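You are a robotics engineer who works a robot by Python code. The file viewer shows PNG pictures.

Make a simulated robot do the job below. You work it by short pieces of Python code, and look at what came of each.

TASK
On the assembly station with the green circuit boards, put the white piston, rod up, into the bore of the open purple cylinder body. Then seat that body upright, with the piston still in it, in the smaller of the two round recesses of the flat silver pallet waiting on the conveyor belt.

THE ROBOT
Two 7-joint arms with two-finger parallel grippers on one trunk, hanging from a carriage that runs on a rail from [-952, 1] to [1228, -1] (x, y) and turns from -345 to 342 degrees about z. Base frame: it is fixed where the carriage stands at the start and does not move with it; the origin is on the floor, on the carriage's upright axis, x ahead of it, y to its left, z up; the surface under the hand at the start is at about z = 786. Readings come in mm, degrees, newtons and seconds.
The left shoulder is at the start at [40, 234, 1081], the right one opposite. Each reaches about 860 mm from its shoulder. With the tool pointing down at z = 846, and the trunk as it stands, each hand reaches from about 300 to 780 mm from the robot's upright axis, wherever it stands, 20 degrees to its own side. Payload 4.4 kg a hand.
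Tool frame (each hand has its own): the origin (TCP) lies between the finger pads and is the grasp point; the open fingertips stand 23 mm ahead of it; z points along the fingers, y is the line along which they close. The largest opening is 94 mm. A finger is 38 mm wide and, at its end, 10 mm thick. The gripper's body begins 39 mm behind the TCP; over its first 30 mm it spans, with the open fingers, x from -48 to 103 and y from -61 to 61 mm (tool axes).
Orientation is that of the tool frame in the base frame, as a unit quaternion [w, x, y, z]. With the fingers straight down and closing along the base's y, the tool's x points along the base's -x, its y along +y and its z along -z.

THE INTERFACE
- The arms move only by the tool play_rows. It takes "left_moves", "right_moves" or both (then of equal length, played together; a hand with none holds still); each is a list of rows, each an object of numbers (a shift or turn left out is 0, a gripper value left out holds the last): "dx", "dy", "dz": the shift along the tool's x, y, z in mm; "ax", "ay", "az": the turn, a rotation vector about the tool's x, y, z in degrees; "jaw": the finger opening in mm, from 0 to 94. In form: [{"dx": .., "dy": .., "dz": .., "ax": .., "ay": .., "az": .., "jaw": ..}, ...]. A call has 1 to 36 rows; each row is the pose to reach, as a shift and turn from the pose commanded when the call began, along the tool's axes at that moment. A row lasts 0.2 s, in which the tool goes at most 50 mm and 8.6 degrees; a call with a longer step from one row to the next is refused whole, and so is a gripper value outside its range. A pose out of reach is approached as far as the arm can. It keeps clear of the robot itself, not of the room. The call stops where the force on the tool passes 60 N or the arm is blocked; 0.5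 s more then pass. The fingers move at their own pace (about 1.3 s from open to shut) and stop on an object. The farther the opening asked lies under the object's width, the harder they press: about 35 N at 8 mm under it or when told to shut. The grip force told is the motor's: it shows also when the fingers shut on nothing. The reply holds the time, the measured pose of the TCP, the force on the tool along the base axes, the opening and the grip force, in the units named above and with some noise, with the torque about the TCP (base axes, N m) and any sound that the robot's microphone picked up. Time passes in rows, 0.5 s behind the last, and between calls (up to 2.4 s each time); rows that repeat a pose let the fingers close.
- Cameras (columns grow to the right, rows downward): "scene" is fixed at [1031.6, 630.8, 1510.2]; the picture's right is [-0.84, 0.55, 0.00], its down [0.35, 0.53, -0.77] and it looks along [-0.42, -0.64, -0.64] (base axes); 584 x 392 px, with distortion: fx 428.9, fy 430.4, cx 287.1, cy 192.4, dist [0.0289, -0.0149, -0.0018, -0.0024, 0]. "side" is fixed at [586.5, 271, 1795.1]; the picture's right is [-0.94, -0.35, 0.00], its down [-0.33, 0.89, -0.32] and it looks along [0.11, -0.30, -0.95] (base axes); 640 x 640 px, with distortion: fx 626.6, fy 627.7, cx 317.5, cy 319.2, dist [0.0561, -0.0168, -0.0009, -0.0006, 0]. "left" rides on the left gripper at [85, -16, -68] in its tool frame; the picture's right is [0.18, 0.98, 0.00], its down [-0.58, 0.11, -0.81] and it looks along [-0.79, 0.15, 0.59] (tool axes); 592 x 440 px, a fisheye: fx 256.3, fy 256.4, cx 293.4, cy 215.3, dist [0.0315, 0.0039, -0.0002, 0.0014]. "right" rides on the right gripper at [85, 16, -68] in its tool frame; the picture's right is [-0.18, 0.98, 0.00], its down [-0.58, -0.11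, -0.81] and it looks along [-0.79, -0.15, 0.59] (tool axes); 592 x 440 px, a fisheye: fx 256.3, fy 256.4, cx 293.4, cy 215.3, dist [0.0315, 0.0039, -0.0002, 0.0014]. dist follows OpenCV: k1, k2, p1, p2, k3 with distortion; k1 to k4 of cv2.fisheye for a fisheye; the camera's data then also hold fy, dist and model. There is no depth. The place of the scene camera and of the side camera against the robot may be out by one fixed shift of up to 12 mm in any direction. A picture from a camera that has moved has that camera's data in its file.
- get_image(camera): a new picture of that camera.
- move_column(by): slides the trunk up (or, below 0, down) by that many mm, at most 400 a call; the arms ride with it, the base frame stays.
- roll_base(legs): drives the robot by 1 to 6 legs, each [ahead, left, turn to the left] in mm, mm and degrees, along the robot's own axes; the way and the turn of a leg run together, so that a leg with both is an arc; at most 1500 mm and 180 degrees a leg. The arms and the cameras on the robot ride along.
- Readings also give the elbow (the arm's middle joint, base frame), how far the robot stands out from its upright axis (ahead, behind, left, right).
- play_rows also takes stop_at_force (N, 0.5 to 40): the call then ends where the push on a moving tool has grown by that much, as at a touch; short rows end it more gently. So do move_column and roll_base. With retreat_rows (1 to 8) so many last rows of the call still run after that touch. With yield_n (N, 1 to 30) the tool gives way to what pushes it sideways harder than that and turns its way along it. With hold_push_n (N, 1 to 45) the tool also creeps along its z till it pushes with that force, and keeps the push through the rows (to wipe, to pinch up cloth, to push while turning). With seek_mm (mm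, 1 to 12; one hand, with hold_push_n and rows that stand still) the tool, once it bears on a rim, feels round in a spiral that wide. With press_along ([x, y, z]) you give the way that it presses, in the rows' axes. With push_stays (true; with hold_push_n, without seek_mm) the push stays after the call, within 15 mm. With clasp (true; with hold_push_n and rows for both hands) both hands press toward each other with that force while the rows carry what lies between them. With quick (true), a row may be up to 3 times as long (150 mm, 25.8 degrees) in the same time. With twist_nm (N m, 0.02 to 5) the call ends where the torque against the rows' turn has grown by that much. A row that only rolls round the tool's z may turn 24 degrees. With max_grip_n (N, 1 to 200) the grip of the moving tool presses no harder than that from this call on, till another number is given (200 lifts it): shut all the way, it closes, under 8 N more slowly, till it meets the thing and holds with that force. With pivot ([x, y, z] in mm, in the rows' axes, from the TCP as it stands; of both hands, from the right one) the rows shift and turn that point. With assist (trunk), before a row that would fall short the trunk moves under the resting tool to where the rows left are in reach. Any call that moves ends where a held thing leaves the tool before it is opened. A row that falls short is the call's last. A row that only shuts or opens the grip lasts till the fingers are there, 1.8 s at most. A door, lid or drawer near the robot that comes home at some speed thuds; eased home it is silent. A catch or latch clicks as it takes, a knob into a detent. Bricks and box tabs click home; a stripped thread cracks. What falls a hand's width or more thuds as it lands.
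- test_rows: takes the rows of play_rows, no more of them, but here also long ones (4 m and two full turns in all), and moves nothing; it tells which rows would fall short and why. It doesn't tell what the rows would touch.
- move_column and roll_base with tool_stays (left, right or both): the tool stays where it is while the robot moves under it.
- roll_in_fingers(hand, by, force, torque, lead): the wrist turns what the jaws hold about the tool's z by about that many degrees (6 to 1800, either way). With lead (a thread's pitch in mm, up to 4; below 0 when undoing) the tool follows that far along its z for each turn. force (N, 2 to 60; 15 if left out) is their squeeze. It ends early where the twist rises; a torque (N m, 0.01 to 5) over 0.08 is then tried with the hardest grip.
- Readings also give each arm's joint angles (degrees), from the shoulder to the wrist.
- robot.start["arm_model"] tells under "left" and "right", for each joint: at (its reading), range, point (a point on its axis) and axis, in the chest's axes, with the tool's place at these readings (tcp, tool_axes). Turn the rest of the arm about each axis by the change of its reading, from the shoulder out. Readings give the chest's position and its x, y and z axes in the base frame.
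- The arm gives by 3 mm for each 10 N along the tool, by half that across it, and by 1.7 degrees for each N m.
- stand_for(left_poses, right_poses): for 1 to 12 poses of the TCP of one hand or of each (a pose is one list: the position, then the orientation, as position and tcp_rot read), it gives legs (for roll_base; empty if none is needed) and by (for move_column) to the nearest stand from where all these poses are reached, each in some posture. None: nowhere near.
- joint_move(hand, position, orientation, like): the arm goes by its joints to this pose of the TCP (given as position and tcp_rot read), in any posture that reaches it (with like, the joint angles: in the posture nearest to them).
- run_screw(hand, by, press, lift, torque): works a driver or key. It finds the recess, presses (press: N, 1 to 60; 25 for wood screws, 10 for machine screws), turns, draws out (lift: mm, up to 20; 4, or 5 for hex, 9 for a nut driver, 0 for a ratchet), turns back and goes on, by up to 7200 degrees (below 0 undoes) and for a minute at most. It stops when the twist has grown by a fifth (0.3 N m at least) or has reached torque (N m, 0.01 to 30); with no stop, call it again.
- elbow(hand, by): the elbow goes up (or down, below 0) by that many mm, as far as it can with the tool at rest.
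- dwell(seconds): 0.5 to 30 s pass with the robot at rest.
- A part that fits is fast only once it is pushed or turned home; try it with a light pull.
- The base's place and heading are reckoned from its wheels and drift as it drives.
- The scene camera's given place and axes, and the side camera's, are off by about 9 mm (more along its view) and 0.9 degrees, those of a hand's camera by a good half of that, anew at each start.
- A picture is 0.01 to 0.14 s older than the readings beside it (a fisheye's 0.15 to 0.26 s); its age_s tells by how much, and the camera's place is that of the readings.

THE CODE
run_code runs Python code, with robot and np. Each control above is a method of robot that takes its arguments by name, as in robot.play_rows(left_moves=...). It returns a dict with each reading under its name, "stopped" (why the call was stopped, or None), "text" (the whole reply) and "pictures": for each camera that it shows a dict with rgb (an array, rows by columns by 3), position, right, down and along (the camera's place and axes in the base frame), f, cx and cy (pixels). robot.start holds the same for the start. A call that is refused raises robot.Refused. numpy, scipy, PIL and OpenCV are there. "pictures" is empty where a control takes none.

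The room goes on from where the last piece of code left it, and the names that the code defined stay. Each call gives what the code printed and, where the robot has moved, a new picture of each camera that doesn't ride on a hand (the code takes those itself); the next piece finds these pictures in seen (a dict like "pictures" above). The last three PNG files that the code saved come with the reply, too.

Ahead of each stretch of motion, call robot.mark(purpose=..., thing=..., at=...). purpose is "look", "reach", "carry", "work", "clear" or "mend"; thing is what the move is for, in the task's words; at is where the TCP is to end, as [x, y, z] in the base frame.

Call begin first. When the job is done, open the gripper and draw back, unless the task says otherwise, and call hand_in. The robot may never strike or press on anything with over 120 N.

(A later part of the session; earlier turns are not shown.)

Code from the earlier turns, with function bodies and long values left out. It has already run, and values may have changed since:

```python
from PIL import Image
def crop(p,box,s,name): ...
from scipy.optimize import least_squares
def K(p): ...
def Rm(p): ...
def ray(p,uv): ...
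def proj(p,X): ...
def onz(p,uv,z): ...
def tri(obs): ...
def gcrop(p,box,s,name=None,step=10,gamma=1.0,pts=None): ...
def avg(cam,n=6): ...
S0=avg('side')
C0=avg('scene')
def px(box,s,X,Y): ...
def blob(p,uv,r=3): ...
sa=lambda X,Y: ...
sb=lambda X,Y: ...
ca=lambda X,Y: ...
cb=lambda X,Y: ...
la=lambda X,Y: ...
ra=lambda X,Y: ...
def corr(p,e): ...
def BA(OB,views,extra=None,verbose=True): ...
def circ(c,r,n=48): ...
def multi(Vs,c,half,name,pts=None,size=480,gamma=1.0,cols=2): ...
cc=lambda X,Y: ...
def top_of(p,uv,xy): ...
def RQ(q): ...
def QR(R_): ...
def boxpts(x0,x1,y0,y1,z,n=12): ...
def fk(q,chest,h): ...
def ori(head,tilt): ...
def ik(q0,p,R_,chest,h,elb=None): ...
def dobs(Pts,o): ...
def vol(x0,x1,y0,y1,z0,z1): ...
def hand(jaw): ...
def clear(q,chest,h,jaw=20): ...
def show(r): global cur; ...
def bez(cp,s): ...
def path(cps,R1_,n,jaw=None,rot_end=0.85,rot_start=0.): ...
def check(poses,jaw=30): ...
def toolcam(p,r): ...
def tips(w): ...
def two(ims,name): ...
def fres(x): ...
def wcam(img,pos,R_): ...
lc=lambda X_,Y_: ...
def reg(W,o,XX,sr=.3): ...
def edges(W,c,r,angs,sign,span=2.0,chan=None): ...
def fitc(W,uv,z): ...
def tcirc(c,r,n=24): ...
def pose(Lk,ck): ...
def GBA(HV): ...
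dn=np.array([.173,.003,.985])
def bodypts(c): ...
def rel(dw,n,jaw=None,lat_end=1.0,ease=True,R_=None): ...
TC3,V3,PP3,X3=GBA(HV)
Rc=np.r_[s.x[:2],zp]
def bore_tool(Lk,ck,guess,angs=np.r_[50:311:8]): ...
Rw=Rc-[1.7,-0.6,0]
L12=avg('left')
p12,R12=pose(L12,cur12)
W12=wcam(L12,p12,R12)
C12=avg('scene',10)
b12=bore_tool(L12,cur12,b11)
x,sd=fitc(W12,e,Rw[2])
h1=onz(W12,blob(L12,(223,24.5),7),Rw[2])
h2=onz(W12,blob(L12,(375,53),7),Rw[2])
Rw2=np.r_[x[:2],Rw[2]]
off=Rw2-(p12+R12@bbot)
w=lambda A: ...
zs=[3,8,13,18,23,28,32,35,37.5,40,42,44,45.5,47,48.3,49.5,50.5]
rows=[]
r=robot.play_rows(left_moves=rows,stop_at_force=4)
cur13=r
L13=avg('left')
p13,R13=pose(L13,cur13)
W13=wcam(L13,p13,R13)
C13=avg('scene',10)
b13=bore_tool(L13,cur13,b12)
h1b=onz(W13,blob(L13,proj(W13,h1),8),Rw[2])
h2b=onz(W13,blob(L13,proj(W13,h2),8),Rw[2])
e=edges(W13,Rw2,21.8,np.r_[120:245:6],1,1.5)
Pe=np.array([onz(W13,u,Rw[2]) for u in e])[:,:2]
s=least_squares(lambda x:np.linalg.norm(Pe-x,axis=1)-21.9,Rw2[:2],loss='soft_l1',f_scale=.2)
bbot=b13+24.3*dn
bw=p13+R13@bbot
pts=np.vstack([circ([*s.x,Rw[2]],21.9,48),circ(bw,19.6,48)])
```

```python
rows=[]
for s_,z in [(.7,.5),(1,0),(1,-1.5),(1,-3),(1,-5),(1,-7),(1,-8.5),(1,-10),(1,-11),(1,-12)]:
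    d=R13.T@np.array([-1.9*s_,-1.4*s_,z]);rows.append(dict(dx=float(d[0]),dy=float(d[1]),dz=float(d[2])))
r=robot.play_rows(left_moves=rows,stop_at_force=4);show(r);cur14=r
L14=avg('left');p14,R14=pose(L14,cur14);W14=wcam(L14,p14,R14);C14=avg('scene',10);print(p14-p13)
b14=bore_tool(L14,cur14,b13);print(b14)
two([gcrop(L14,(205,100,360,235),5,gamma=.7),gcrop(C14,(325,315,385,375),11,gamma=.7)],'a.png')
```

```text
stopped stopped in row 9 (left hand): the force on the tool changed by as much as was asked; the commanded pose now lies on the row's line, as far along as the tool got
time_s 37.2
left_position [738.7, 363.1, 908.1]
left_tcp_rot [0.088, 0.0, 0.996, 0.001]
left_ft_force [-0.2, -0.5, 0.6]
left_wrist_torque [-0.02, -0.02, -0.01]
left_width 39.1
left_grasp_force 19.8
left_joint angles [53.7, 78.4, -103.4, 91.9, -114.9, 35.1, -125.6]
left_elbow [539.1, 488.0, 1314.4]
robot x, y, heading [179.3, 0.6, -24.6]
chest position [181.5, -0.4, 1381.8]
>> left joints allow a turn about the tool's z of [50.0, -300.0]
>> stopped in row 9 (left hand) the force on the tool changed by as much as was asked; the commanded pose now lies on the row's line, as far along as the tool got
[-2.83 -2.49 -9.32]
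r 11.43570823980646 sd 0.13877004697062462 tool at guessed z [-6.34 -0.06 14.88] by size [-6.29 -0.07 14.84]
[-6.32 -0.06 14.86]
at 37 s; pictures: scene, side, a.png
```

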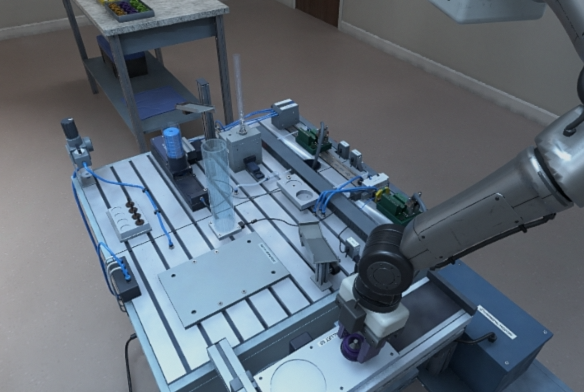

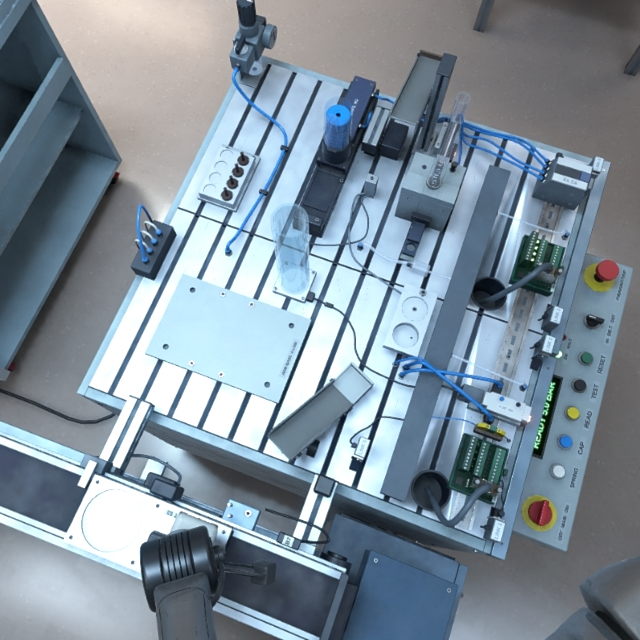

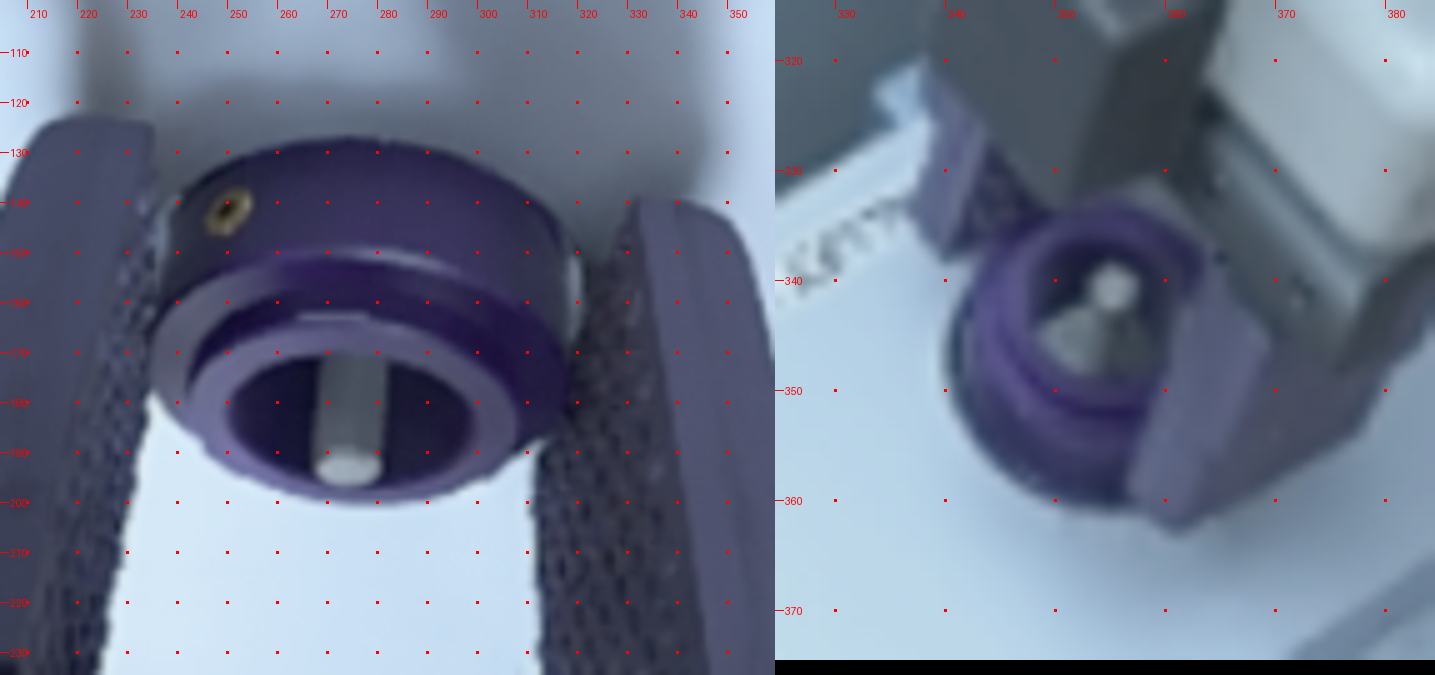

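```python
end=p14+[-50,0,140]
robot.mark(purpose='clear',thing='purple cylinder body with the piston',at=end.round(1).tolist())
rows,poses=path([p14+[0,0,80],end],None,8,jaw=62)
r=robot.play_rows(left_moves=[dict(jaw=62)]+rows);show(r);cur15=r
L15=avg('left');p15,R15=pose(L15,cur15);W15=wcam(L15,p15,R15);C15=avg('scene',10);S15=avg('side',10)
VC=dict(V3['C'],rgb=C15['rgb']);VS=dict(V3['S'],rgb=S15['rgb'])
multi([VC,VS,W15],Rc+[0,0,10],40,'a.png',gamma=.8,cols=3,size=450)
def dif(a,b):
    a=a['rgb'].astype(float);b=b['rgb'].astype(float);return Image.fromarray(np.clip(abs(a-b*np.median(a)/np.median(b))*3,0,255).astype(np.uint8))
two([dif(S0,S15),dif(C0,C15)],'b.png')
```

```text
stopped None
time_s 40.0
left_position [690.6, 364.4, 1047.5]
left_tcp_rot [0.089, 0.0, 0.996, 0.002]
left_ft_force [-0.2, 0.3, -0.1]
left_wrist_torque [-0.02, -0.02, -0.03]
left_width 61.7
left_grasp_force 0.2
left_joint angles [59.6, 97.4, -94.7, 116.6, -113.3, 51.0, -126.6]
left_elbow [458.4, 544.5, 1389.2]
robot x, y, heading [179.3, 0.6, -24.6]
chest position [181.5, -0.4, 1381.9]
>> left joints allow a turn about the tool's z of [40.0, -300.0]
at 40 s; pictures: scene, side, a.png, b.png
```

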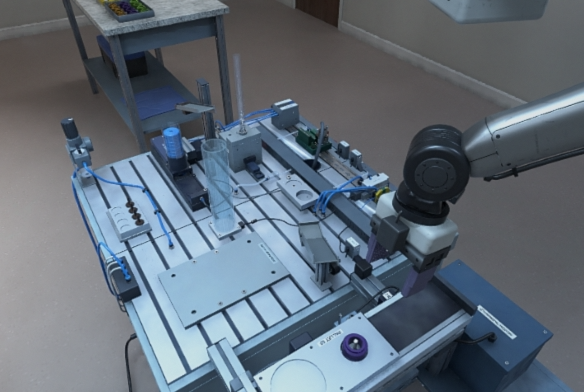

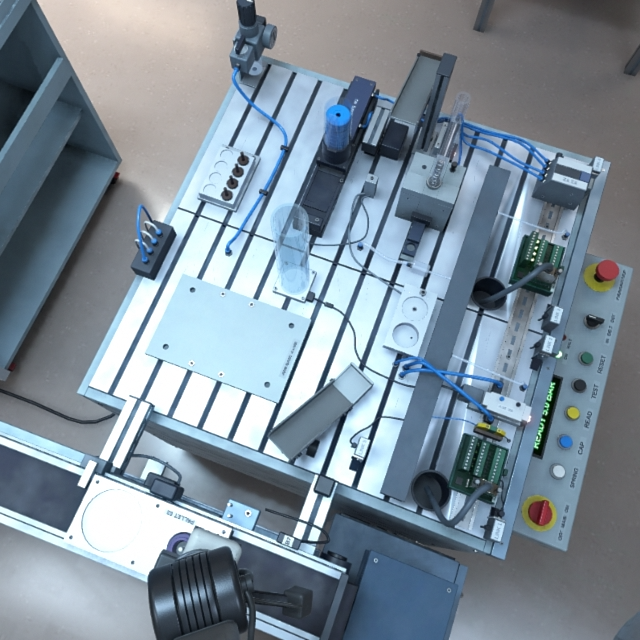

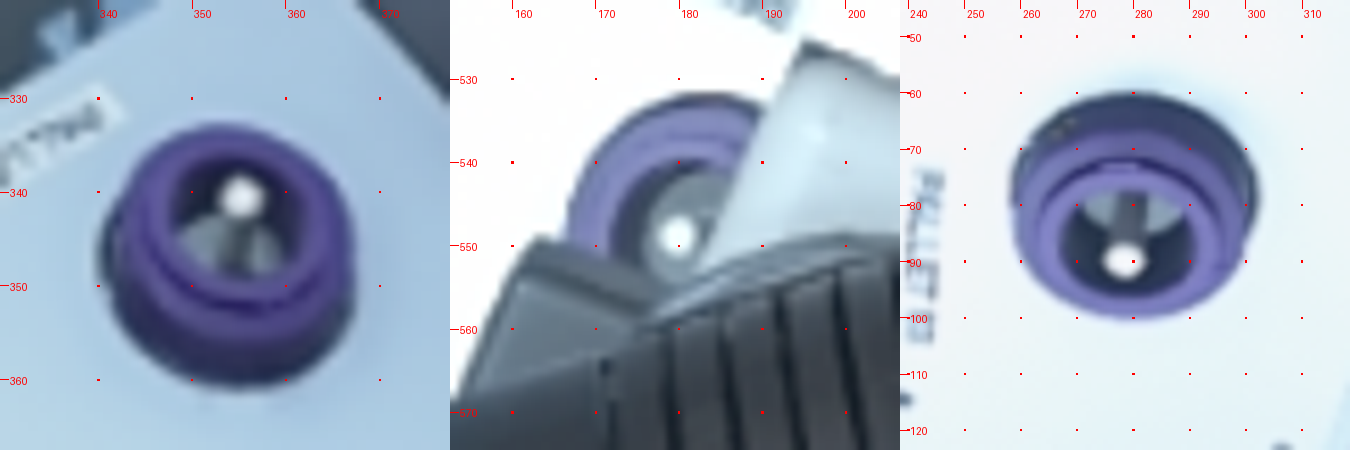

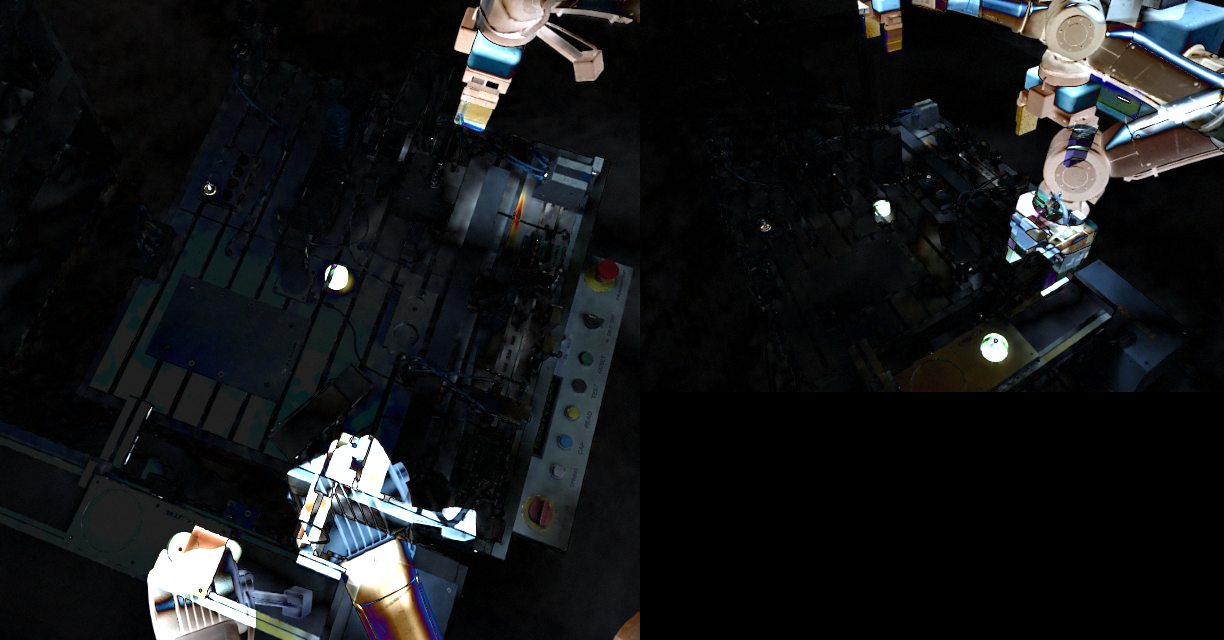

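Request:
hand_in()

```text
Handed in.
```

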